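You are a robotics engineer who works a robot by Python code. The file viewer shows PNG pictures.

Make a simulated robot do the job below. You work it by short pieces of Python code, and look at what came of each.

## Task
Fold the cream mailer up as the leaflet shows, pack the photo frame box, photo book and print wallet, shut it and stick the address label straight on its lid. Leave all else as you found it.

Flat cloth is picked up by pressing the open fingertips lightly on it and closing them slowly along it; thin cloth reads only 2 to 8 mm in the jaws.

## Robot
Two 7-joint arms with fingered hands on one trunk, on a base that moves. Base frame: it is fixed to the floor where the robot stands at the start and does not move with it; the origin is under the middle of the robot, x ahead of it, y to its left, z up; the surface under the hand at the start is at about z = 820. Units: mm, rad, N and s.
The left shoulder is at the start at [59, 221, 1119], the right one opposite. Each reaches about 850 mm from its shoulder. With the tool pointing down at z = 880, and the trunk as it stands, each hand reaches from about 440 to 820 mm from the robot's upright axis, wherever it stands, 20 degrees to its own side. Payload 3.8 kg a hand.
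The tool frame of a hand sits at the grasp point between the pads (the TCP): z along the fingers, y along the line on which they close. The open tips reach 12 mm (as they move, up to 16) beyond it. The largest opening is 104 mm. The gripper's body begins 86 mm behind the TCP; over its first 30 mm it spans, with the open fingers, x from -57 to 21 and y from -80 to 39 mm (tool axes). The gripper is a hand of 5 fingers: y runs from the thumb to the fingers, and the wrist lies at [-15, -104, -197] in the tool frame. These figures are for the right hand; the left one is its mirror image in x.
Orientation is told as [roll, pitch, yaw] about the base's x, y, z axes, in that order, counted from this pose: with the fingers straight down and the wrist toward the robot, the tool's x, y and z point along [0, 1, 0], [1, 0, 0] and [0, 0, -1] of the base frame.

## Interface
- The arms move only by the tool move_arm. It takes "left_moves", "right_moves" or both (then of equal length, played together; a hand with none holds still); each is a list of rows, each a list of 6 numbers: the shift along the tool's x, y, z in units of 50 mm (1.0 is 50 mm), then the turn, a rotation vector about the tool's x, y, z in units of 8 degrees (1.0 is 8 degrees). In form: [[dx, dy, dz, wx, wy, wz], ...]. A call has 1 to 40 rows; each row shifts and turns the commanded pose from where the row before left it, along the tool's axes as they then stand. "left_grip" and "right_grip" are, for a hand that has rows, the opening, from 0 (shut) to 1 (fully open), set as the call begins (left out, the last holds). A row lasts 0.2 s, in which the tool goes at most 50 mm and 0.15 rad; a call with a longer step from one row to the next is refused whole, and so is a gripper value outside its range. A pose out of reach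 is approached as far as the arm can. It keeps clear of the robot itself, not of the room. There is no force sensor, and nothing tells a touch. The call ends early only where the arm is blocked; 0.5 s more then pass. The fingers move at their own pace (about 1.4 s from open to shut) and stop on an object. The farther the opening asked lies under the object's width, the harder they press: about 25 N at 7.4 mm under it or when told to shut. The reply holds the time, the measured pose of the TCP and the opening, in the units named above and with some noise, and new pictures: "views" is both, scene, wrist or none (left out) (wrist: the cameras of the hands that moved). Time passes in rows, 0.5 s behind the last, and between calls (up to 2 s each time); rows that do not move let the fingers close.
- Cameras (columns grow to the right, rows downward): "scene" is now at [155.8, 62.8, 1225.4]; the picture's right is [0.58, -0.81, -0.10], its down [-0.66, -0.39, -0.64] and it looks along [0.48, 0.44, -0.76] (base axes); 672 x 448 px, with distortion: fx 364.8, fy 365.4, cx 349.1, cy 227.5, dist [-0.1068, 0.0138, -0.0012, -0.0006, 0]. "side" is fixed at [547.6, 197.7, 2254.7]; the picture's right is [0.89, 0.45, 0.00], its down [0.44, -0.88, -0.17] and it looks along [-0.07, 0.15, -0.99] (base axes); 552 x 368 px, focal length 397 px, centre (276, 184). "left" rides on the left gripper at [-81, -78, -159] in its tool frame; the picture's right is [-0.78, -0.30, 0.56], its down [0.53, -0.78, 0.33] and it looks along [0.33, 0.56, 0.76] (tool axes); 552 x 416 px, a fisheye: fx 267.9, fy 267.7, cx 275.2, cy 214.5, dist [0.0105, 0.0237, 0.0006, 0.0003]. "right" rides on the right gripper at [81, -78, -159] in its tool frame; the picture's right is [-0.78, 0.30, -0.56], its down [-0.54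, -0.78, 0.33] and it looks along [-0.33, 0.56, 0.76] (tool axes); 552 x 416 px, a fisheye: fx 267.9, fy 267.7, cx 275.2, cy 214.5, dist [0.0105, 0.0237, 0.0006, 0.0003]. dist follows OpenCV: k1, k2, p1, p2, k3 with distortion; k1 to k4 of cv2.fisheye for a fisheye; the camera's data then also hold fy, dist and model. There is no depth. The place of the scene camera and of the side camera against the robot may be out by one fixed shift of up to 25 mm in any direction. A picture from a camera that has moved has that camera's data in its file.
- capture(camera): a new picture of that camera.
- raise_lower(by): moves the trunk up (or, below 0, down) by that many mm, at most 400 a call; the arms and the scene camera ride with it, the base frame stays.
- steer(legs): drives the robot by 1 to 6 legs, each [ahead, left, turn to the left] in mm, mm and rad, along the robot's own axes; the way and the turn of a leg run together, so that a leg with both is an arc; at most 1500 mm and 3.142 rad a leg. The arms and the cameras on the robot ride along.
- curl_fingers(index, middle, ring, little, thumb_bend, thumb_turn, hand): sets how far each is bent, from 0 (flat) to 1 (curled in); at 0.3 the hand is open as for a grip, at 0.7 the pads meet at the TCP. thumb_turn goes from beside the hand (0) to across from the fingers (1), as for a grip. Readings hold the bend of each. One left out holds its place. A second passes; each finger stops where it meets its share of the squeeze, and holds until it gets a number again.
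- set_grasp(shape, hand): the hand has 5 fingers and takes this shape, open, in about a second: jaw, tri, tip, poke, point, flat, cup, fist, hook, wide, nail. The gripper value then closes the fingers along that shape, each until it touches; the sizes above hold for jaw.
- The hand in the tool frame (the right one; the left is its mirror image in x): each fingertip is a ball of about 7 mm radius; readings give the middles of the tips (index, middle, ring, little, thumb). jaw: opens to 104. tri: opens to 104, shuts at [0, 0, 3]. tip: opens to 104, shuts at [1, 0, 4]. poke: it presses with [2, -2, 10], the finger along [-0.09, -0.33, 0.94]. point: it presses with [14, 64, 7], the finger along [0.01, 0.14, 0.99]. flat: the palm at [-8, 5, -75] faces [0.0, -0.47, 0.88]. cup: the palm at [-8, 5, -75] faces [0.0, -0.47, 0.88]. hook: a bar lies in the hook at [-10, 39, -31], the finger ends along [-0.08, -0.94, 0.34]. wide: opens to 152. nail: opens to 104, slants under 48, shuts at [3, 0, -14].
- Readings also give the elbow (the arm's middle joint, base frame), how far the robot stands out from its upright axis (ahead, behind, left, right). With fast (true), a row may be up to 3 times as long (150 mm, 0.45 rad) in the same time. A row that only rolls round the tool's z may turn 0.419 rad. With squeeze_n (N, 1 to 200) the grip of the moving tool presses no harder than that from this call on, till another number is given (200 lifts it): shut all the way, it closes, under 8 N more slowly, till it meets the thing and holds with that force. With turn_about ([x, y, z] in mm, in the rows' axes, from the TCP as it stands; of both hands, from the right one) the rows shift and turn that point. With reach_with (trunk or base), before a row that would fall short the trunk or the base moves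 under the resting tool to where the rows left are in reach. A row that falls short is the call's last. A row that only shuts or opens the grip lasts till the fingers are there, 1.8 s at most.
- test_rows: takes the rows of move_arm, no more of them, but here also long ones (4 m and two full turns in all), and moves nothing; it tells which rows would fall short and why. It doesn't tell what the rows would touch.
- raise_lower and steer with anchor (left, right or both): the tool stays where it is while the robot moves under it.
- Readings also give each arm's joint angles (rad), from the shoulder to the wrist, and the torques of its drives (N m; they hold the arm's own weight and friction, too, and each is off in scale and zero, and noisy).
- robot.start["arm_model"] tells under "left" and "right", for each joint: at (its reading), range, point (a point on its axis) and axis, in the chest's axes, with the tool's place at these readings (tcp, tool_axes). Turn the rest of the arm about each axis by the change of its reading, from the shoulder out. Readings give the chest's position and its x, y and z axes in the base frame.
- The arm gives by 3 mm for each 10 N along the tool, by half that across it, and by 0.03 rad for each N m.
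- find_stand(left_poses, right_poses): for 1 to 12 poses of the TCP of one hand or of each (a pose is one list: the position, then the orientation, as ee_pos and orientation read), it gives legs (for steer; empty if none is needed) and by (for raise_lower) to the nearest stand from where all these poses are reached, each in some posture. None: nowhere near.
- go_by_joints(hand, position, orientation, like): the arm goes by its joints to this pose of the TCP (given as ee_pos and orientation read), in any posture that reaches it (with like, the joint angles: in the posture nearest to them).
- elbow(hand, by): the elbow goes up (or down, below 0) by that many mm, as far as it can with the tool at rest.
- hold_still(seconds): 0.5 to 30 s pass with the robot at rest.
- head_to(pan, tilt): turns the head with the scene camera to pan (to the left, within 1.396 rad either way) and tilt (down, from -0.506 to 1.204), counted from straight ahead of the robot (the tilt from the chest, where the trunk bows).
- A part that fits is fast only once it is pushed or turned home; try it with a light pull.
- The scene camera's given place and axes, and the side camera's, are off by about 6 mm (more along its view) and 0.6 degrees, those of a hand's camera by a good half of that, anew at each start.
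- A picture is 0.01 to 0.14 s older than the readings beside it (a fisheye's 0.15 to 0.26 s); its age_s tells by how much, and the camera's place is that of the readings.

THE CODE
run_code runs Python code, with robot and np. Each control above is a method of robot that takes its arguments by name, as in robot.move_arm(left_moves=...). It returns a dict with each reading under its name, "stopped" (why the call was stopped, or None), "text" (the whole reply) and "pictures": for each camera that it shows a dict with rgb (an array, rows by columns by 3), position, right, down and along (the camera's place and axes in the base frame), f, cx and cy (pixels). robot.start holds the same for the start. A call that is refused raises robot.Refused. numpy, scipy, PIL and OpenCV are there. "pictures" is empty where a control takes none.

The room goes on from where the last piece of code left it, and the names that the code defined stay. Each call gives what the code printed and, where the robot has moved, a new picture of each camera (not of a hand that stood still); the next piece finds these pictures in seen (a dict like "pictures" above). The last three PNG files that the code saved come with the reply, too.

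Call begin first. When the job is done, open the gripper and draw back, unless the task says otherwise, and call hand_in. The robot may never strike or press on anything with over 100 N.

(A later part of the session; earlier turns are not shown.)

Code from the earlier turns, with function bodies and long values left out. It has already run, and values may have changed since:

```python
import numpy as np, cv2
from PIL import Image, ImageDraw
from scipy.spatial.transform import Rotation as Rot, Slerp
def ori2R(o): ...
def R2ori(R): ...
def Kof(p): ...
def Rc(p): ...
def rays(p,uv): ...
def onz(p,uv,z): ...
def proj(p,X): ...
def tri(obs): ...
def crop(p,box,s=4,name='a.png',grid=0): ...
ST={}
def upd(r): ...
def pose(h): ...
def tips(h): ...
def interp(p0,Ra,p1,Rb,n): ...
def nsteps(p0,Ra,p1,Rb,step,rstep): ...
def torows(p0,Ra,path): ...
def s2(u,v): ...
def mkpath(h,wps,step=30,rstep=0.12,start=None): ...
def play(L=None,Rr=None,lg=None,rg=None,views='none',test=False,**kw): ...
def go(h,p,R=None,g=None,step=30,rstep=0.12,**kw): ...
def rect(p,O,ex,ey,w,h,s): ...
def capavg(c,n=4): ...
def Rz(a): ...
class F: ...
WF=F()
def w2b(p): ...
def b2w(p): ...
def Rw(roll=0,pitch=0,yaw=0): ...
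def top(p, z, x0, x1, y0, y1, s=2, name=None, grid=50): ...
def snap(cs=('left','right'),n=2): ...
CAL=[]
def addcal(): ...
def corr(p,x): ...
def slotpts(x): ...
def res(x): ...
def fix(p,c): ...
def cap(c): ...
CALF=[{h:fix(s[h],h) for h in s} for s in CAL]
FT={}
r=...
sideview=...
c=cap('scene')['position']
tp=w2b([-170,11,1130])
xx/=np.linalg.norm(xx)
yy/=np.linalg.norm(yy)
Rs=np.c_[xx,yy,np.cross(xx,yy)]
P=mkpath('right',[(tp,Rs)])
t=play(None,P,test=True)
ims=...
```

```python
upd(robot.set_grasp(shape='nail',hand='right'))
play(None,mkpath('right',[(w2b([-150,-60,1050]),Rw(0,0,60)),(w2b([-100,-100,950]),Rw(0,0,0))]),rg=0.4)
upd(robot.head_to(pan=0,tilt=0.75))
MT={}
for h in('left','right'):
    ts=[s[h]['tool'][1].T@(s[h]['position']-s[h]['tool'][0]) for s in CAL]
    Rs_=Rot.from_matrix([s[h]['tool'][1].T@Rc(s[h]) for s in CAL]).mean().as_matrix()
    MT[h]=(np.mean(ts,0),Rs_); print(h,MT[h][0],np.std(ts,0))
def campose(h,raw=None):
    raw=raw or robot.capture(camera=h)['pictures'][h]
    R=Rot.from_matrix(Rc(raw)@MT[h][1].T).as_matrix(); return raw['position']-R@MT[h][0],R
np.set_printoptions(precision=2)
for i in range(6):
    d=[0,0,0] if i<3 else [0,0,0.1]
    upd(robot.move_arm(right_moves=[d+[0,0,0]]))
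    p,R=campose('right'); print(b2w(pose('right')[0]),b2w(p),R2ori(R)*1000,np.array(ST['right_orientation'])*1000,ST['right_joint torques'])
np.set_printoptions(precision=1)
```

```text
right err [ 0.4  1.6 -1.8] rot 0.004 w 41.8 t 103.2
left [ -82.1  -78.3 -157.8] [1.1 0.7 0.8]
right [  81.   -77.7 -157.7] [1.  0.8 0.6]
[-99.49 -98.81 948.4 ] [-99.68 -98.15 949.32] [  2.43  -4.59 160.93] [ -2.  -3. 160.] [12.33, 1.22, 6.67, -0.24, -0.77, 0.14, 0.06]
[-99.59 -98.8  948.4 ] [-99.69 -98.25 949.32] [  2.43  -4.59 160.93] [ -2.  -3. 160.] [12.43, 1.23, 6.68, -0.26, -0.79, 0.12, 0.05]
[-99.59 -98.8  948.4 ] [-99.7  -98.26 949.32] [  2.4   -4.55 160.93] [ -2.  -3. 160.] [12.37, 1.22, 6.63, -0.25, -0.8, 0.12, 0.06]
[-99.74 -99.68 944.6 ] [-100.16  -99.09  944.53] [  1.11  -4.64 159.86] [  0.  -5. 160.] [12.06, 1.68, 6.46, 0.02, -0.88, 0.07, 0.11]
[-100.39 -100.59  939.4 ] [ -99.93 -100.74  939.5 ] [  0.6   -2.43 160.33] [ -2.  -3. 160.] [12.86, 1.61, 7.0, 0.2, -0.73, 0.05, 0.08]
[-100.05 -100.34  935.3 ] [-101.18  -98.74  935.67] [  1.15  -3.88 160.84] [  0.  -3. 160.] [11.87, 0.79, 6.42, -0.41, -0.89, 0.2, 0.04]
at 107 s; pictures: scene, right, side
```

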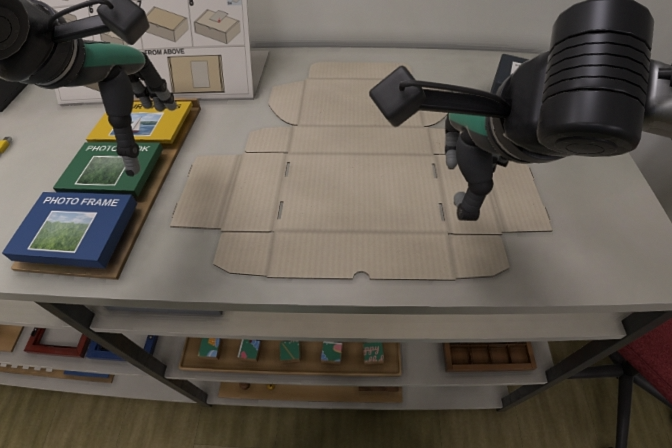

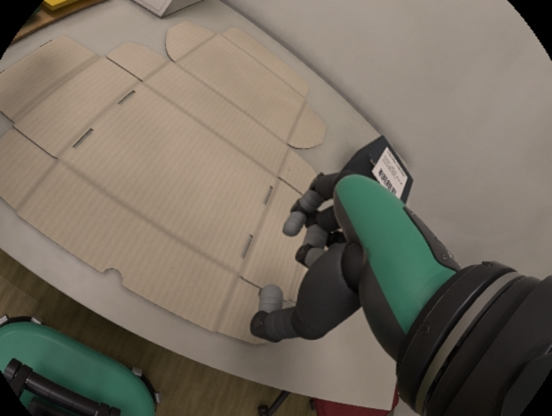

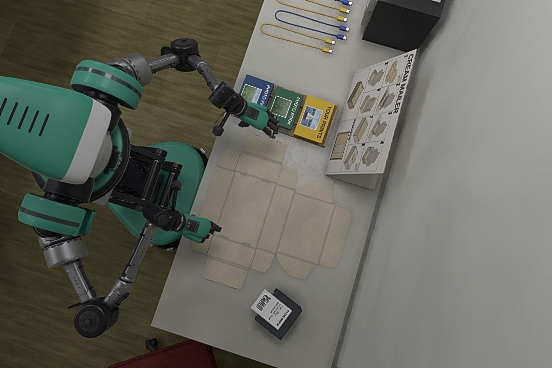

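```python
src5=r'''
AM=robot.start['arm_model']
def chest(): return np.array(ST['chest position']),np.array(ST['chest axes']).T
def fk(h,q):
    m=AM[h]; R=np.eye(3); t=np.zeros(3); P=[];Ax=[]
    for i in range(7):
        a=np.array(m['axis'][i]); a=a/np.linalg.norm(a); p=np.array(m['point'][i])
        P.append(R@p+t); Ax.append(R@a)
        Ri=Rot.from_rotvec(a*(q[i]-m['at'][i])).as_matrix()
        t=R@(p-Ri@p)+t; R=R@Ri
    c,Rch=chest()
    return Rch@(R@np.array(m['tcp'])+t)+c, Rch@R@np.array(m['tool_axes']).T, np.array(P)@Rch.T+c, np.array(Ax)@Rch.T
def force(h,t0,pt=None):
    # force that the hand exerts (work axes), from the change of the drive torques
    p,R,P,Ax=fk(h,ST[h+'_joint angles']); p=p if pt is None else p+R@pt
    J=np.cross(Ax,(p-P)/1000); w=np.array([1,1,1.5,1.5,3,5,6.])
    F=np.linalg.lstsq(J*w[:,None],(np.array(ST[h+'_joint torques'])-t0)*w,rcond=None)[0]
    return F@Rz(WF.a)
def tq(h): return np.array(ST[h+'_joint torques'])
CMD={}
def meas(h):
    p,R=pose(h); p2,R2=campose(h)
    return (p+p2)/2, Rot.from_matrix([R,R2]).mean().as_matrix()
def sync(h,k=1.0):
    p,R=meas(h)
    if h in CMD and k<1:
        p0,Ra=CMD[h]; p=p0+k*(p-p0); R=Ra@Rot.from_rotvec(k*Rot.from_matrix(Ra.T@R).as_rotvec()).as_matrix()
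    CMD[h]=(p,R)
def mkpath(h,wps,step=30,rstep=0.12,start=None):
    p,R=start if start is not None else CMD[h]; path=[]
    for w in wps:
        p1,R1=w[:2]; st=w[2] if len(w)>2 else step
        p1=np.array(p1,float); R1=R if R1 is None else R1
        path+=interp(p,R,p1,R1,nsteps(p,R,p1,R1,st,rstep)); p,R=p1,R1
    return path
def play(L=None,Rr=None,lg=None,rg=None,views='none',test=False,quiet=False,free=False,**kw):
    n=max(len(L or []),len(Rr or [])); out=None; rows={}; PP={}
    for h,P in(('left',L),('right',Rr)):
        if P:
            PP[h]=list(P)+[P[-1]]*(n-len(P)); rows[h]=torows(*CMD[h],PP[h])
    if test:
        k=int(np.ceil(n/40)); a={}
        for h in rows:
            Q=PP[h][k-1::k]
            if (n%k): Q=Q+[PP[h][-1]]
            a[h+'_moves']=torows(*CMD[h],Q)
        out=robot.test_rows(**a); ok=out['text'].startswith('every')
        if not ok: print(out['text'][:700])
        return ok
    for i in range(0,n,40):
        a={h+'_moves':rows[h][i:i+40] for h in rows}
        if lg is not None and L: a['left_grip']=lg
        if rg is not None and Rr: a['right_grip']=rg
        out=upd(robot.move_arm(views=views,**a,**kw))
        if out['stopped']:
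            for h in rows: sync(h)
            raise RuntimeError('stopped: '+out['text'][:600])
    for h in rows:
        CMD[h]=PP[h][-1]; p,R=pose(h); e=(p-CMD[h][0])@Rz(WF.a)
        if not quiet: print(h,b2w(p),'err',e,'rot %.3f'%Rot.from_matrix(R.T@CMD[h][1]).magnitude(),'w',ST[h+'_width'],'t',ST['clock'])
        if free: sync(h,0.35)
    return out
def play1(h,P,g=None,**kw): return play(L=P,lg=g,**kw) if h=='left' else play(Rr=P,rg=g,**kw)
def go(h,pw,R=None,g=None,step=30,rstep=0.12,pt=None,**kw):
    R=CMD[h][1] if R is None else R
    p=w2b(pw)-(0 if pt is None else R@np.array(pt,float))
    return play1(h,mkpath(h,[(p,R)],step,rstep),g,**kw)
def rel(h,d,step=10,**kw): return go(h,b2w(CMD[h][0])+d,step=step,**kw)
def wtips(h): return b2w(tips(h))
def curl(h,n=2,**k):
    upd(robot.curl_fingers(hand=h,**k))
    if n>1: upd(robot.hold_still(seconds=n-1))
def shape(h,s,g=None):
    upd(robot.set_grasp(shape=s,hand=h))
    if g is not None: upd(robot.move_arm(**{h+'_moves':[[0]*6],h+'_grip':g}))
    upd(robot.hold_still(seconds=0.5))
def grip(h,g,**kw): return upd(robot.move_arm(**{h+'_moves':[[0]*6],h+'_grip':g},**kw))
def touch(h,d,n,fmax,pt=None,verbose=True):
    d=np.array(d,float); t0=tq(h); u=d/np.linalg.norm(d)
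    for i in range(n):
        rel(h,d,quiet=True); F=force(h,t0,pt)
        if verbose: print(i,'cmd',b2w(CMD[h][0]),'e',(pose(h)[0]-CMD[h][0])@Rz(WF.a),'F',F,'tips',np.array(ST[h+'_fingertips'])[[0,4]].ravel())
        if F@u>fmax: return True
    return False
'''
open('h5.py','w').write(src5); exec(src5)
sync('left'); sync('right')
print(fk('left',ST['left_joint angles'])[0],pose('left')[0],fk('right',ST['right_joint angles'])[0],pose('right')[0])
go('right',[-140,-110,930],Rw(),free=True)
P=mkpath('left',[(w2b([20,150,930]),Rw(0,0,-50)),(w2b([20,55,860]),Rw(0,0,-85))])
if play(P,test=True):
    play(P,free=True); go('left',[20,55,845],free=True); go('left',[20,55,840],free=True)
    touch('left',[0,0,-1.5],10,7)
print(ST['left_joint angles'])
```

```text
[309.9 524.7 958.5] [308.7 522.9 958.8] [299.7 160.8 935.9] [299.6 159.5 935.3]
right [-138.7 -110.8  929.8] err [ 1.3 -0.8 -0.2] rot 0.005 w 41.8 t 108.0
left [ 19.1  56.1 861.7] err [-0.9  1.1  1.7] rot 0.008 w 103.7 t 111.4
left [ 19.8  56.5 845.3] err [-0.2  1.5  0.3] rot 0.007 w 103.7 t 112.0
left [ 20.9  55.6 838.6] err [ 0.9  0.6 -1.4] rot 0.004 w 103.7 t 112.6
0 cmd [ 20.4  54.9 838.2] e [-0.   0.8 -1.6] F [-0.  -0.   0.1] tips [ -6.7  57.3   2.   -0.1 -59.    1.8]
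1 cmd [ 20.4  54.9 836.7] e [-1.4  1.1 -0.7] F [-0.   0.1 -0.1] tips [ -6.7  57.3   2.   -0.1 -59.    1.8]
2 cmd [ 20.4  54.9 835.2] e [ 0.   1.3 -0.1] F [ 0.   0.1 -0.5] tips [ -6.7  57.3   2.   -0.1 -59.    1.8]
3 cmd [ 20.4  54.9 833.7] e [0.3 1.2 0.9] F [-0.  -0.1 -1.5] tips [ -6.7  57.3   2.   -0.1 -59.    1.8]
4 cmd [ 20.4  54.9 832.2] e [-1.   2.5  1.1] F [-0.3  0.5 -3. ] tips [ -6.7  57.3   2.   -0.1 -59.    1.8]
5 cmd [ 20.4  54.9 830.7] e [-0.6  2.2  2.1] F [ 0.5  0.3 -5.4] tips [ -6.7  57.3   2.   -0.1 -59.    1.8]
6 cmd [ 20.4  54.9 829.2] e [0.5 2.2 5. ] F [ 0.9 -0.3 -7.6] tips [ -6.7  57.3   2.   -0.1 -59.    1.8]
[1.019, 0.347, -0.674, 1.361, 1.26, -1.466, -0.885]
at 116 s; pictures: scene, right, left, side
```

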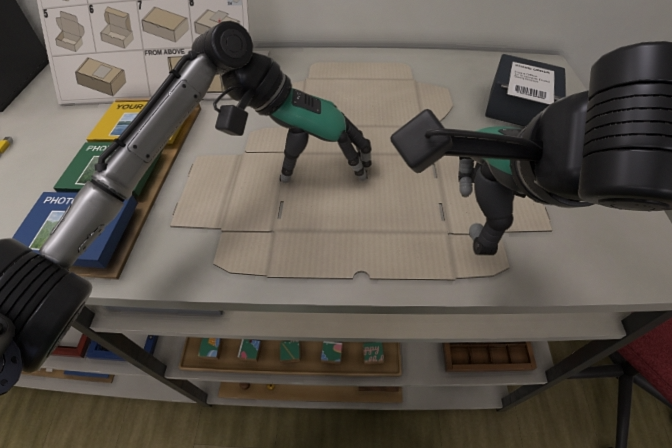

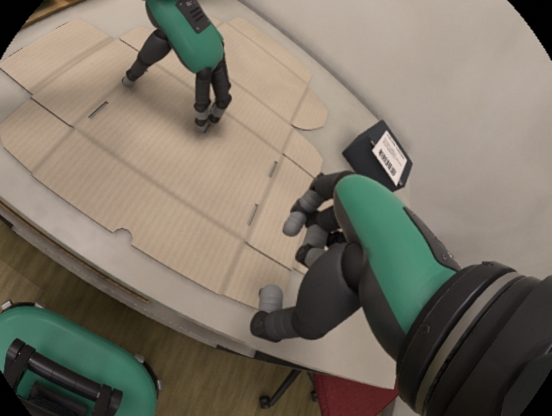

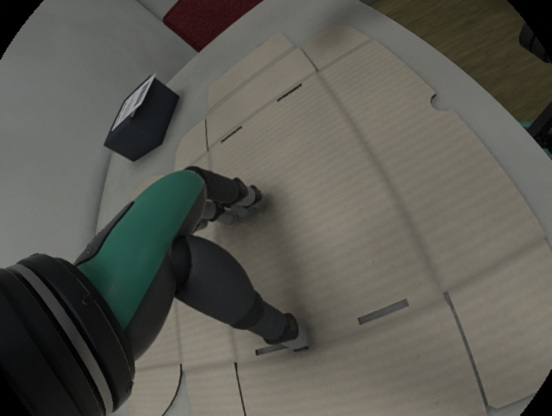

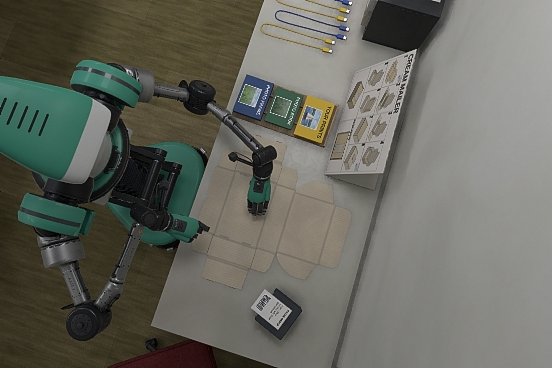

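```python
curl('right',index=0.95)
print(ST['right_bend'],ST['right_fingertips'])
TH=np.array(ST['right_fingertips'][4])
go('right',[-166,-60,870],Rw(),pt=TH,free=True)
go('right',[-166,-60,838],pt=TH,free=True)
go('right',[-166,-60,834],pt=TH,free=True)
touch('right',[0,0,-1],12,2.0,pt=TH)
print(wtips('right'),ST['right_joint angles'])
crop(cap('right'),(180,220,380,400),5,'a.png')
```

```text
[0.95, 0.93, 0.95, 0.96, 0.42, 1.0] [[5.1, -12.7, -50.0], [-9.4, -3.4, -47.0], [-24.9, -7.9, -55.9], [-36.6, -7.9, -61.3], [1.6, -28.5, -14.8]]
right [-136.7  -60.7  856.5] err [0.8 0.9 1.3] rot 0.005 w 23.6 t 119.9
right [-137.3  -60.9  822.8] err [ 0.3  0.7 -0.4] rot 0.003 w 23.6 t 120.8
right [-137.9  -62.5  820.1] err [-0.4 -0.9  1. ] rot 0.004 w 23.6 t 121.4
0 cmd [-137.8  -61.6  818.2] e [ 0.9 -0.9  0.3] F [-0.7  0.1  0.1] tips [  5.1 -12.7 -50.    1.6 -28.5 -14.8]
1 cmd [-137.8  -61.6  817.2] e [ 0.9 -1.4 -0.2] F [-0.9  0.1  0.1] tips [  5.1 -12.7 -50.    1.6 -28.5 -14.8]
2 cmd [-137.8  -61.6  816.2] e [ 1.5  0.4 -0.3] F [-0.  -0.1 -0.5] tips [  5.1 -12.7 -50.    1.6 -28.5 -14.8]
3 cmd [-137.8  -61.6  815.2] e [-0.7  0.6 -0.3] F [-0.8  0.2  0.1] tips [  5.1 -12.7 -50.    1.6 -28.5 -14.8]
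4 cmd [-137.8  -61.6  814.2] e [-0.3 -0.5 -1.1] F [-0.3  0.4 -0.5] tips [  5.1 -12.7 -50.    1.6 -28.5 -14.8]
5 cmd [-137.8  -61.6  813.2] e [-0.  -0.4 -0. ] F [-0.6  0.1  0.1] tips [  5.1 -12.7 -50.    1.6 -28.5 -14.8]
6 cmd [-137.8  -61.6  812.2] e [-0.4 -0.7  1. ] F [-0.6 -0.7 -0.7] tips [  5.1 -12.7 -50.    1.6 -28.5 -14.8]
7 cmd [-137.8  -61.6  811.2] e [-0.8 -0.5  1.7] F [-0.9  0.1 -3.5] tips [  5.1 -12.7 -50.    0.4 -28.  -15.8]
[[-151.1  -56.8  862.9]
 [-141.9  -71.4  859.9]
 [-146.4  -86.8  868.9]
 [-146.4  -98.5  874.3]
 [-166.5  -61.6  828.8]] [1.342, 0.81, -1.606, 2.354, 0.506, -1.548, 1.592]
at 126 s; pictures: scene, right, side, a.png
```

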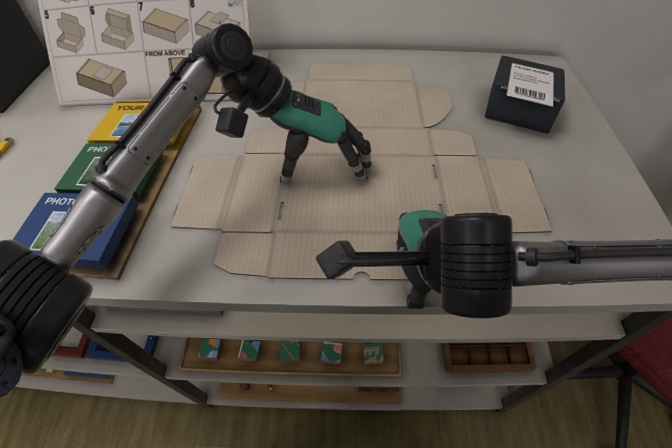

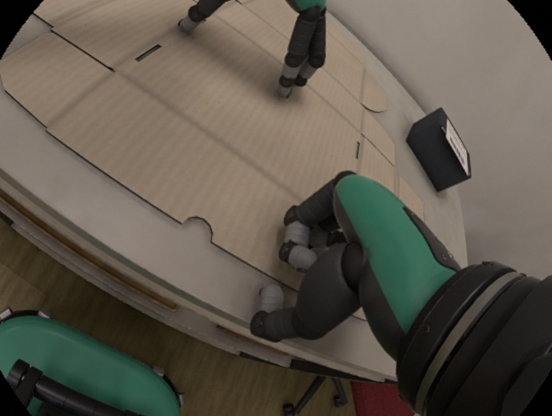

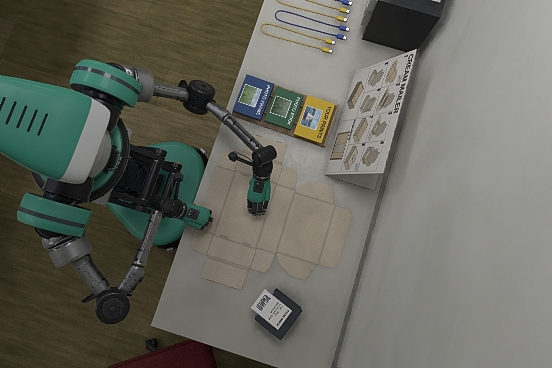

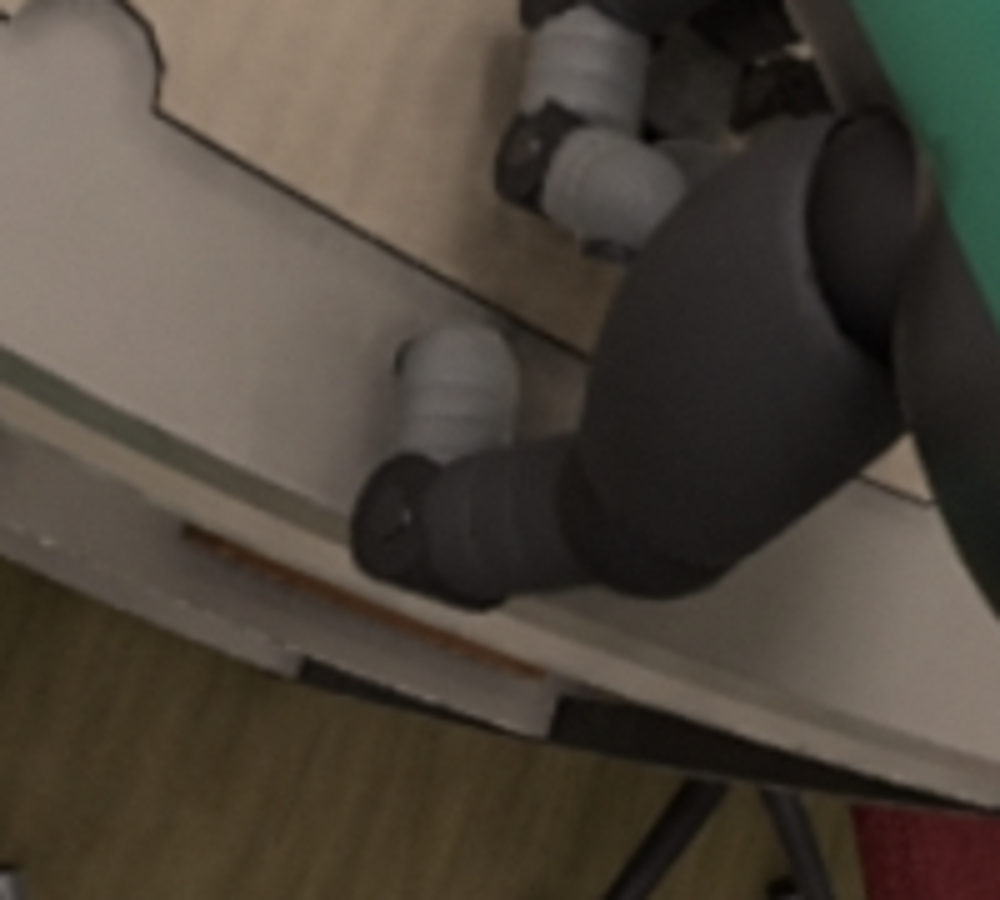

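```python
ims=[]
t0=tq('right')
for i in range(8):
    rel('right',[3 if i<2 else 1.5,0,0],quiet=True)
    print(i,b2w(CMD['right'][0]+CMD['right'][1]@TH),wtips('right')[4],force('right',t0,TH))
    if i>=2: ims.append(np.array(crop(cap('right'),(200,230,320,350),4,None)))
Image.fromarray(np.vstack([np.hstack(ims[:3]),np.hstack(ims[3:])])).save('a.png')
```

```text
0 [-163.2  -59.9  826.1] [-163.6  -61.   829.7] [ 2.   0.5 -1.4]
1 [-160.2  -59.9  826.1] [-159.6  -63.1  829.5] [ 2.5  0.4 -1.4]
2 [-158.7  -59.9  826.1] [-159.5  -59.9  828.9] [1.7 0.1 0.8]
3 [-157.2  -59.9  826.1] [-158.6  -62.7  827.3] [ 2.6  0.6 -0.8]
4 [-155.7  -59.9  826.1] [-156.5  -60.2  825.8] [3.8 0.2 0.5]
5 [-154.2  -59.9  826.1] [-156.   -60.3  825.9] [ 5.   0.  -1.3]
6 [-152.7  -59.9  826.1] [-155.9  -61.2  827.9] [ 5.3  0.2 -1.2]
7 [-151.2  -59.9  826.1] [-154.8  -61.4  827.2] [ 6.6  0.5 -1.6]
at 130 s; pictures: scene, right, side, a.png
```

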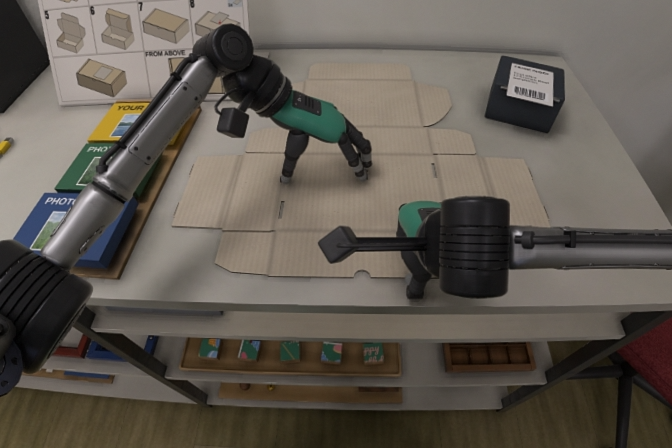

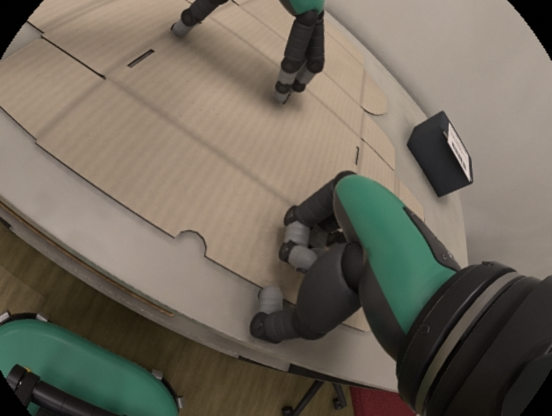

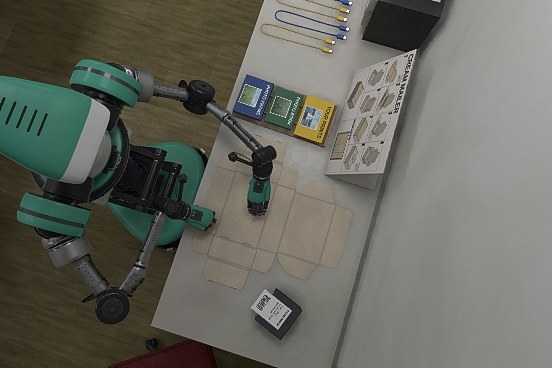

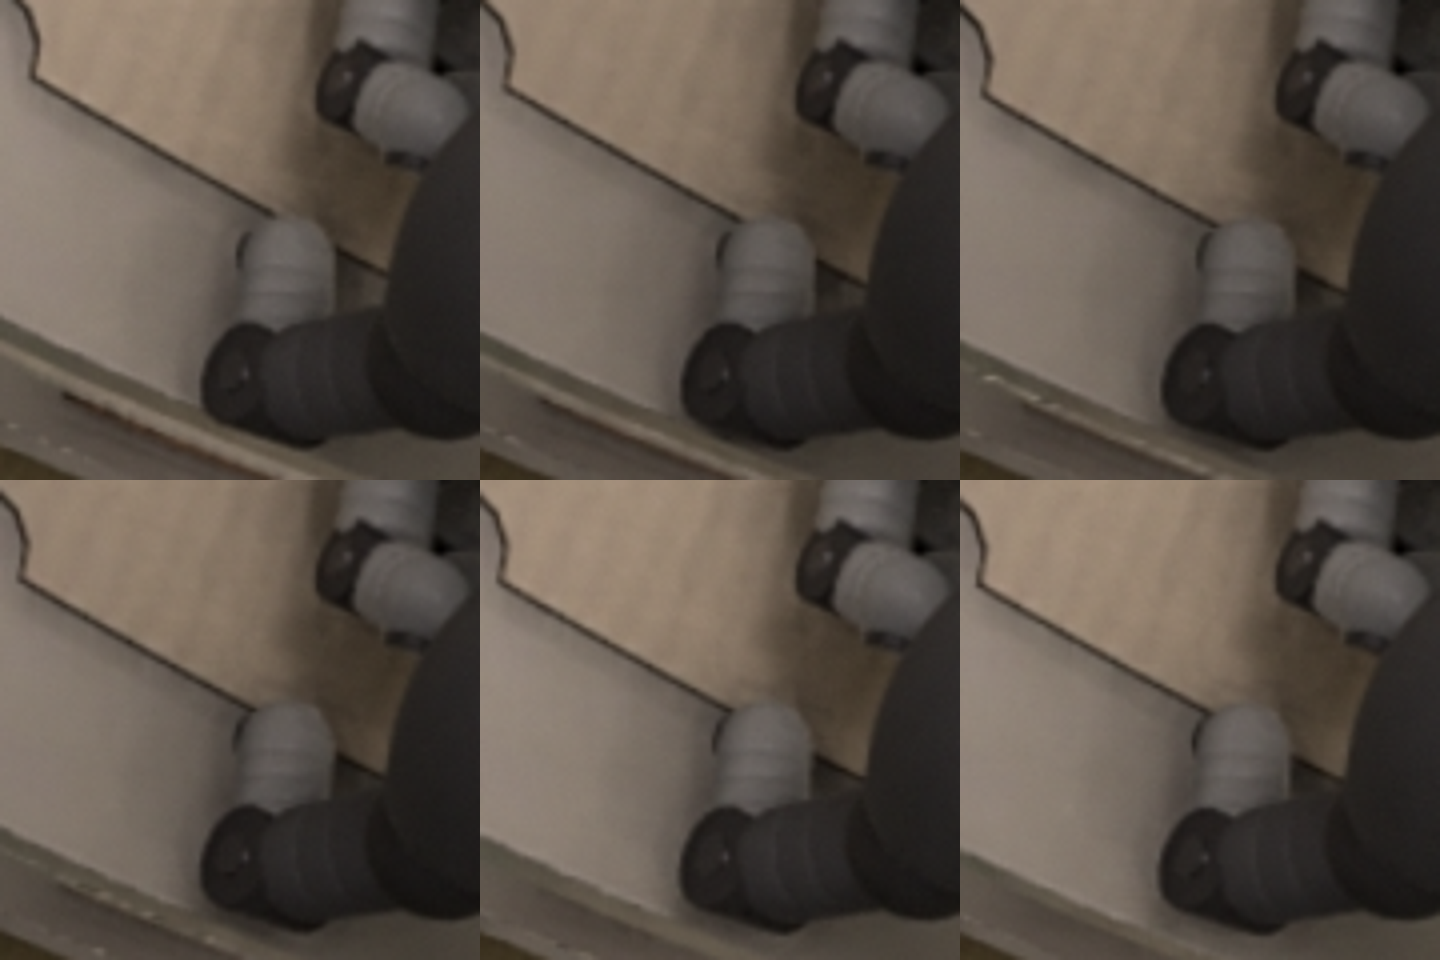

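```python
rel('left',[0,0,-3])
ims=[]
for i in range(6):
    rel('right',[0.1+0.1*i,0,2.5],quiet=True)
    print(i,b2w(CMD['right'][0]+CMD['right'][1]@TH),wtips('right')[4],force('right',t0,TH))
    ims.append(np.array(crop(cap('right'),(160,190,320,350),3,None)))
Image.fromarray(np.vstack([np.hstack(ims[:3]),np.hstack(ims[3:])])).save('a.png')
```

```text
left [ 20.2  55.7 832.1] err [-0.2  0.7  5.9] rot 0.025 w 104.2 t 130.2
0 [-151.1  -59.9  828.6] [-155.4  -62.4  827.1] [4.1 0.1 3.6]
1 [-150.9  -59.9  831.1] [-155.1  -62.6  830. ] [4.9 0.7 5.4]
2 [-150.6  -59.9  833.6] [-154.2  -62.3  832. ] [5.5 0.6 5.3]
3 [-150.2  -59.9  836.1] [-152.5  -61.1  834.5] [5.2 0.4 5.8]
4 [-149.7  -59.9  838.6] [-154.9  -60.3  835.5] [4.8 0.3 5.5]
5 [-149.1  -59.9  841.1] [-149.5  -61.   840.9] [ 0.7 -0.2  4.5]
at 134 s; pictures: scene, right, left, side, a.png
```

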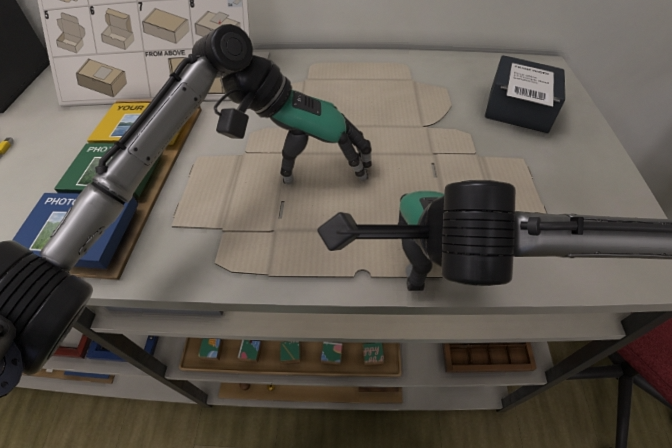

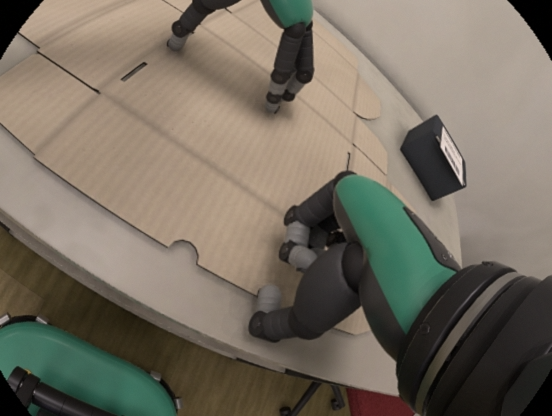

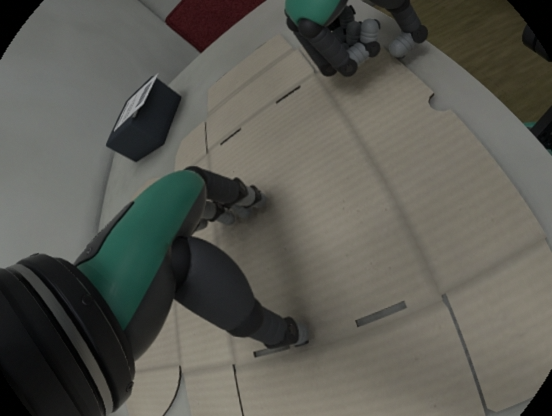

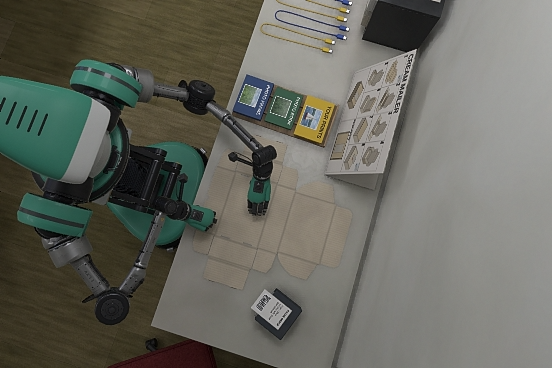

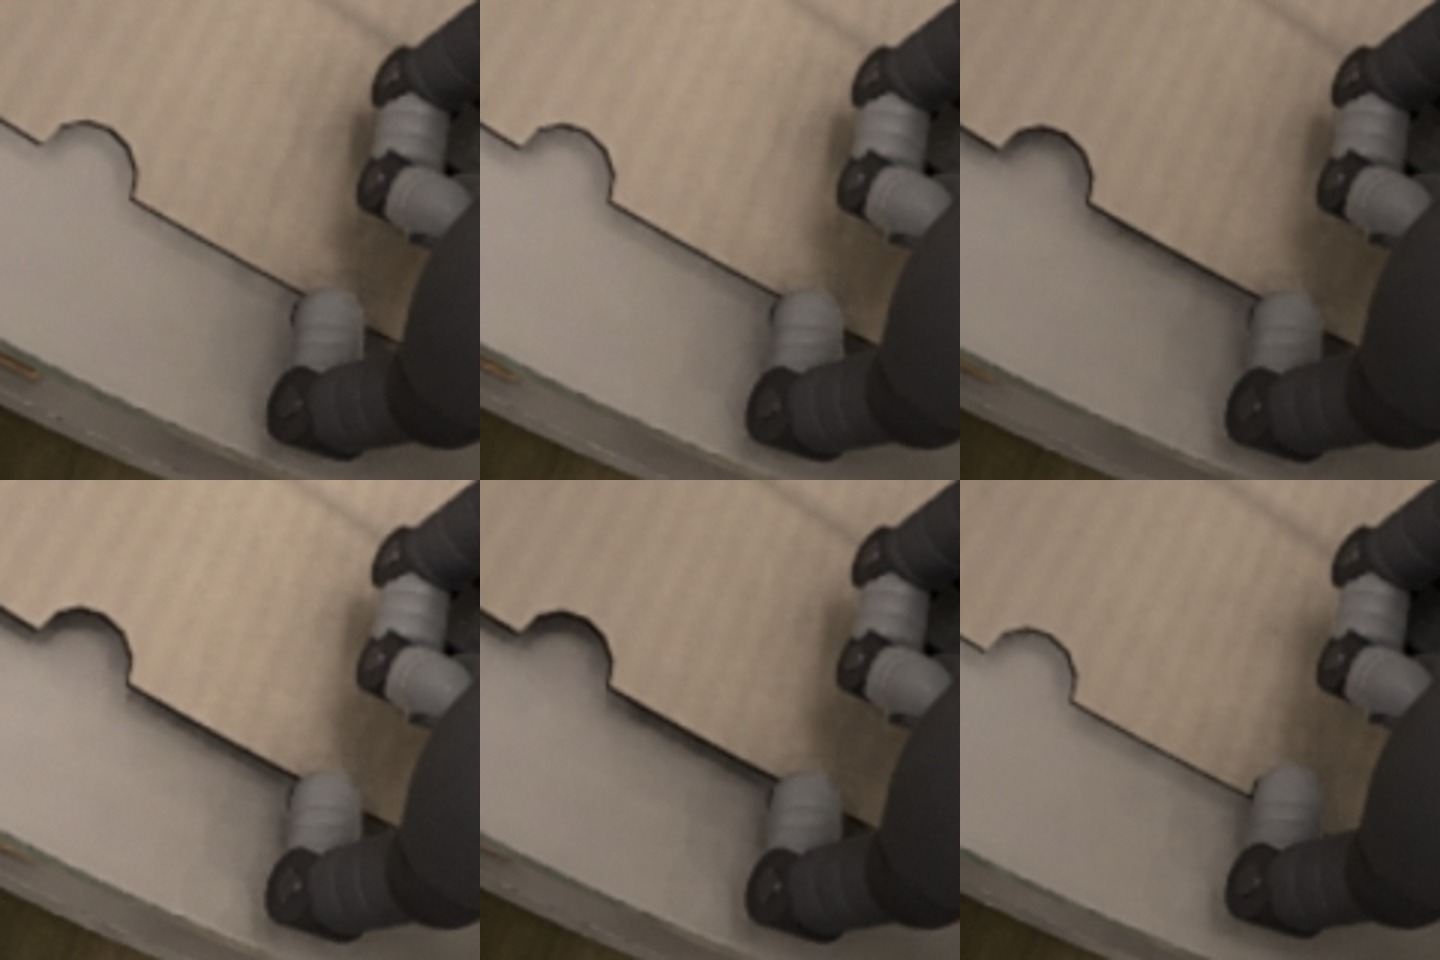

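```python
TF=F(); TF.o=WF.o.copy(); TF.a=WF.a
rel('right',[-5,0,30])
go('right',[-110,-230,930],Rw(0,0,20),free=True)
rel('left',[0,0,4])
P=mkpath('left',[(CMD['left'][0]+Rz(WF.a)@[-130,0,0],None)],step=8)
if play(P,test=True): play(P)
rel('left',[0,0,40])
print(ST['left_joint angles'])
upd(robot.hold_still(seconds=0.5))
top(cap('scene'),822,-320,300,-320,320,1.6,'a.png');
```

```text
right [-126.5  -63.2  855.3] err [-0.8 -1.6 -0.9] rot 0.001 w 23.9 t 137.8
right [-111.3 -228.6  930.3] err [-1.3  1.4  0.3] rot 0.007 w 23.9 t 140.3
left [ 21.6  56.7 833.2] err [1.2 1.7 3. ] rot 0.018 w 94.0 t 141.0
left [-108.6   55.5  832.6] err [1.  0.5 2.4] rot 0.018 w 103.7 t 144.9
left [-108.2   57.3  870.8] err [1.4 2.4 0.6] rot 0.005 w 103.8 t 146.2
[0.791, 0.56, -0.618, 1.99, 1.272, -1.534, -0.545]
at 147 s; pictures: scene, right, left, side, a.png
```

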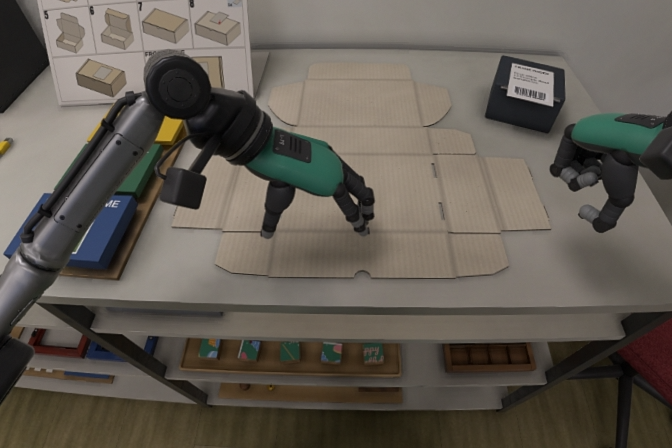

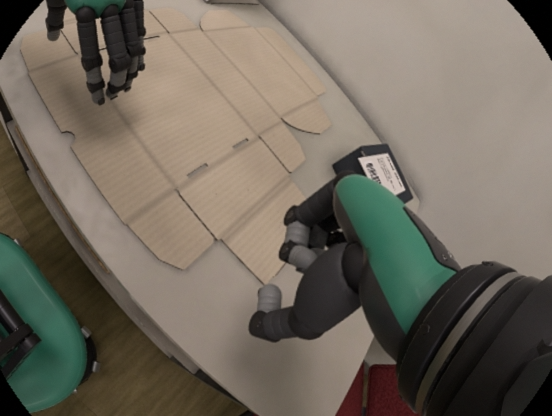

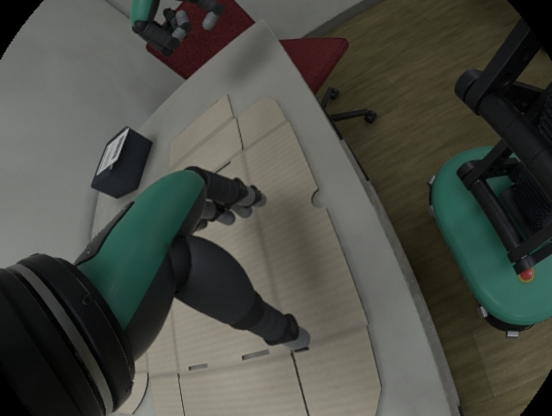

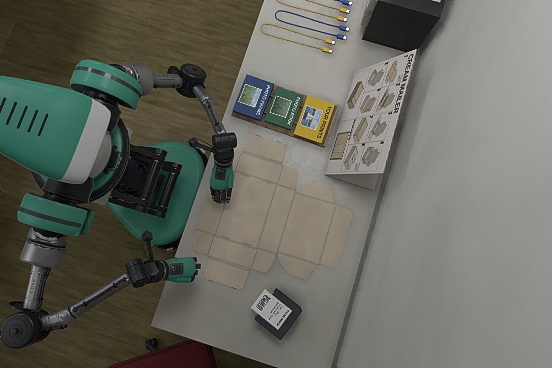

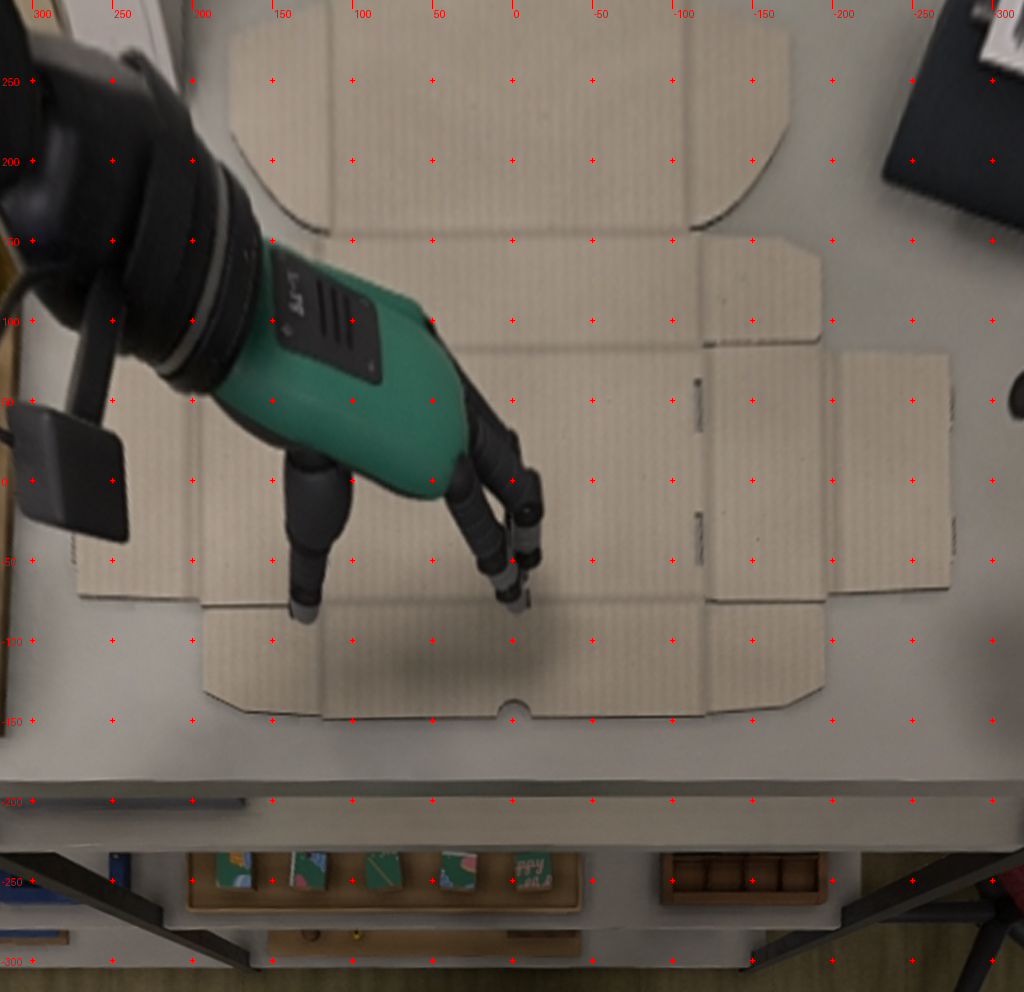

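```python
go('left',[-80,200,930],Rw(0,0,-50),free=True)
shape('right','flat'); upd(robot.hold_still(seconds=1)); print(ST['right_fingertips'])
MID=np.array(ST['right_fingertips'][1])
go('right',[30,0,880],Rw(0,0,0),pt=MID,free=True)
go('right',[30,0,838],pt=MID,free=True); go('right',[30,0,835],pt=MID,free=True)
t0=tq('right')
touch('right',[0,0,-2],8,3.5,pt=MID)
print(wtips('right'))
for i in range(3):
    rel('right',[-8,0,0],step=4,quiet=True); print(force('right',t0,MID),wtips('right')[1])
top(cap('scene'),822,-320,300,-320,320,1.2,'a.png');
```

```text
left [-78.  202.5 930.9] err [2.  2.5 0.9] rot 0.004 w 103.8 t 148.4
[[12.1, 95.9, -24.5], [-11.0, 106.1, -19.6], [-33.7, 98.5, -24.4], [-55.0, 75.7, -35.7], [41.4, 55.9, -46.8]]
right [-77.    8.7 861.2] err [-0.9 -2.3  0.8] rot 0.003 w 0.0 t 153.1
right [-76.1  10.6 818. ] err [ 0.  -0.3 -0.5] rot 0.003 w 0.0 t 154.5
right [-76.2  10.5 815. ] err [-0.1 -0.3 -0.5] rot 0.002 w 0.0 t 155.3
0 cmd [-76.2  10.7 813.5] e [-0.1 -0.9 -0.7] F [ 1.1  0.6 -0.5] tips [ 12.1  95.9 -24.5  41.4  55.9 -46.8]
1 cmd [-76.2  10.7 811.5] e [ 0.6  0.3 -0.4] F [ 1.   0.6 -0.5] tips [ 12.1  95.9 -24.5  41.4  55.9 -46.8]
2 cmd [-76.2  10.7 809.5] e [ 0.3  0.2 -0.5] F [ 1.2  0.6 -1.4] tips [ 12.1  95.9 -24.5  41.4  55.9 -46.8]
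3 cmd [-76.2  10.7 807.5] e [ 0.7 -0.3 -0.5] F [ 1.7  0.6 -2.4] tips [ 12.1  95.9 -24.5  41.4  55.9 -46.8]
4 cmd [-76.2  10.7 805.5] e [0.1 0.2 1.4] F [ 0.4  0.5 -3.2] tips [ 12.1  95.9 -24.5  41.4  55.9 -46.8]
5 cmd [-76.2  10.7 803.5] e [-0.2 -0.1  1.1] F [ 0.4  0.1 -3.8] tips [ 12.1  95.9 -24.5  41.4  55.9 -46.8]
[[ 19.2  23.3 830. ]
 [ 30.5   0.  827.8]
 [ 21.6 -21.2 829.3]
 [ -0.8 -43.9 841.2]
 [-21.2  52.4 851.9]]
[-1.5  0.1 -4.3] [ 23.9   0.9 828.2]
[-2.  -0.4 -5.5] [ 16.3   2.7 827.2]
[-2.3 -0.  -6.7] [  7.2   1.3 828.6]
at 162 s; pictures: scene, right, left, side, a.png
```

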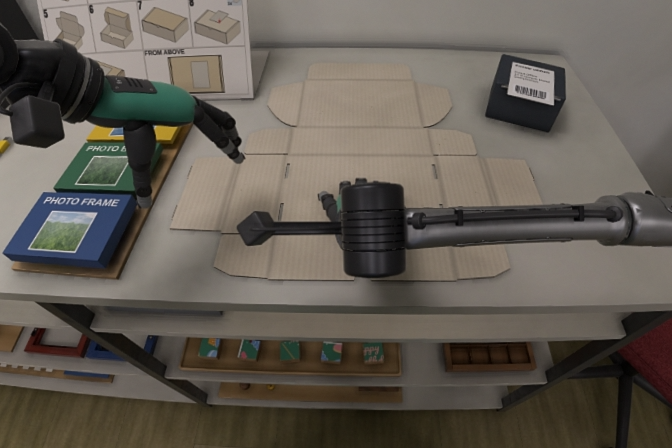

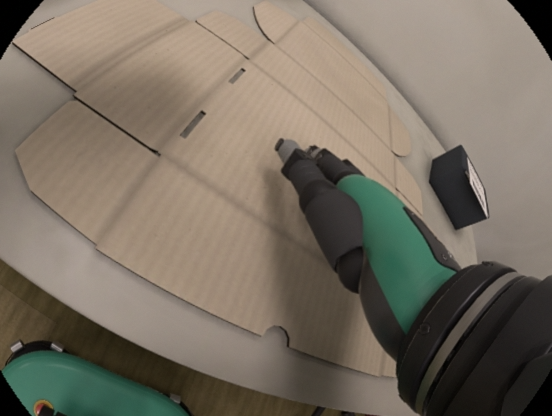

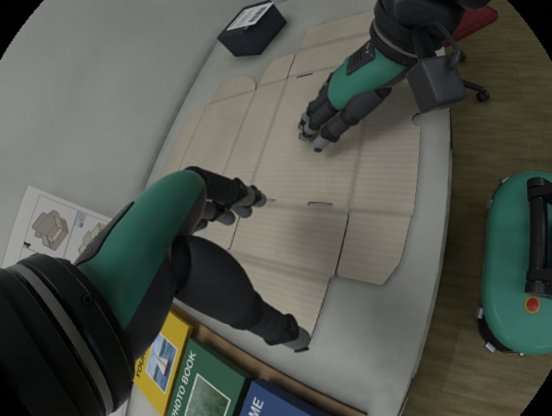

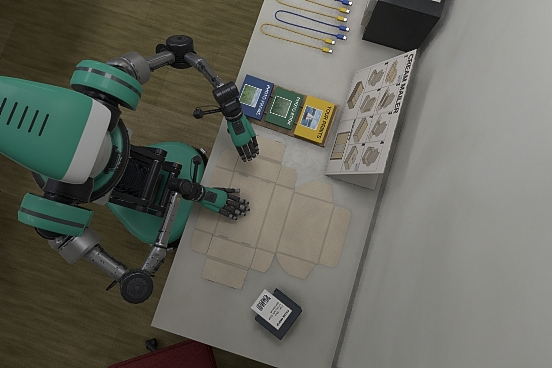

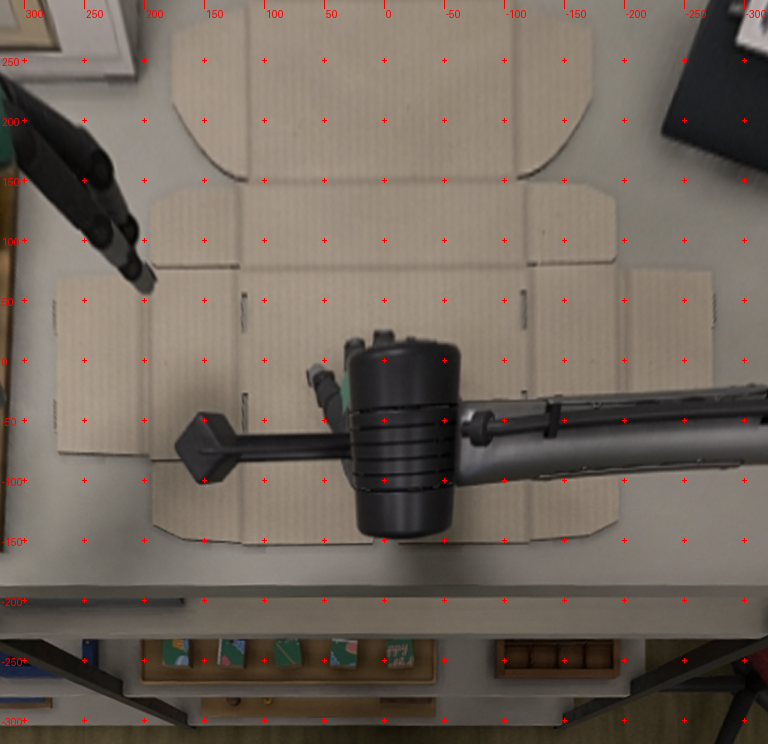

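```python
rel('right',[0,0,60])
shape('left','poke'); shape('right','poke'); upd(robot.hold_still(seconds=1.5))
PK={h:np.array(ST[h+'_fingertips'][0]) for h in('left','right')}; print(PK,ST['left_fingertips'])
def both(pl,Rl,pr,Rr_,ptl=None,ptr=None,step=30,**kw):
    Rl=CMD['left'][1] if Rl is None else Rl; Rr_=CMD['right'][1] if Rr_ is None else Rr_
    a=w2b(pl)-(0 if ptl is None else Rl@ptl); b=w2b(pr)-(0 if ptr is None else Rr_@ptr)
    n=max(nsteps(*CMD['left'],a,Rl,step,.12),nsteps(*CMD['right'],b,Rr_,step,.12))
    return play(interp(*CMD['left'],a,Rl,n),interp(*CMD['right'],b,Rr_,n),**kw)
both([92,225,900],Rw(0,0,-15),[92,-225,900],Rw(0,0,15),PK['left'],PK['right'],free=True)
both([92,225,840],None,[92,-225,840],None,PK['left'],PK['right'],free=True)
both([92,225,833],None,[92,-225,833],None,PK['left'],PK['right'],free=True)
for h in('left','right'): touch(h,[0,0,-1.2],10,1.5,pt=PK[h]); print(wtips(h)[0])
```

```text
right [-100.2   10.3  862.7] err [ 0.1 -0.4 -0.8] rot 0.003 w 0.0 t 163.8
{'left': array([-3.1, -0.1,  3.2]), 'right': array([3.1, 0.8, 3. ])} [[-3.1, -0.1, 3.2], [9.1, -4.7, -46.6], [24.7, -6.8, -54.9], [37.9, -8.2, -62.2], [-5.8, -3.3, -41.5]]
left [ 93.6 229.5 903.7] err [0.7 1.5 0.5] rot 0.005 w 0.0 t 171.6
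right [  91.  -229.2  900.7] err [-1.  -1.  -2.3] rot 0.004 w 0.0 t 171.6
left [ 93.4 227.9 842.1] err [ 0.5 -0.1 -1.1] rot 0.002 w 0.0 t 172.9
right [  93.1 -228.1  840.9] err [ 1.1  0.1 -2.1] rot 0.003 w 0.0 t 172.9
left [ 92.3 227.4 836.8] err [-0.5 -0.6  0.6] rot 0.002 w 0.0 t 173.4
right [  90.5 -229.1  835.3] err [-1.5 -0.9 -0.7] rot 0.005 w 0.0 t 173.4
0 cmd [ 92.8 228.2 835. ] e [ 0.1  0.4 -1.1] F [ 0.2 -0.1 -0.4] tips [ -3.1  -0.1   3.2  -5.8  -3.3 -41.5]
1 cmd [ 92.8 228.2 833.8] e [ 0.3  0.4 -0.3] F [ 0.1 -0.1 -0.5] tips [ -3.1  -0.1   3.2  -5.8  -3.3 -41.5]
2 cmd [ 92.8 228.2 832.6] e [-0.3 -0.6  0.7] F [-0.2  0.3  0.3] tips [ -3.1  -0.1   3.2  -5.8  -3.3 -41.5]
3 cmd [ 92.8 228.2 831.4] e [0.1 2.1 0.8] F [-0.5  0.3  0.2] tips [ -3.1  -0.1   3.2  -5.8  -3.3 -41.5]
4 cmd [ 92.8 228.2 830.2] e [0.5 2.  1.8] F [-0.3  0.1 -2.2] tips [ -3.1  -0.1   3.2  -5.8  -3.3 -41.5]
[ 92.3 227.2 828.8]
0 cmd [  91.5 -228.6  834.5] e [-1.2 -0.4  0.2] F [-0.3 -0.2  0.3] tips [  3.1   0.8   3.    6.6  -2.7 -40.2]
1 cmd [  91.5 -228.6  833.3] e [ 0.1 -0.3 -0.8] F [-0.2 -0.1  0.2] tips [  3.1   0.8   3.    6.6  -2.7 -40.2]
2 cmd [  91.5 -228.6  832.1] e [-0.4  0.4 -0.8] F [-0.1 -0.4  0.2] tips [  3.1   0.8   3.    6.6  -2.7 -40.2]
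3 cmd [  91.5 -228.6  830.9] e [-0.9  0.6 -0.5] F [-1.1 -0.7 -2.4] tips [  1.8   1.    3.2   6.6  -2.7 -40.2]
[  91.2 -225.9  827.2]
at 179 s; pictures: scene, right, left, side
```

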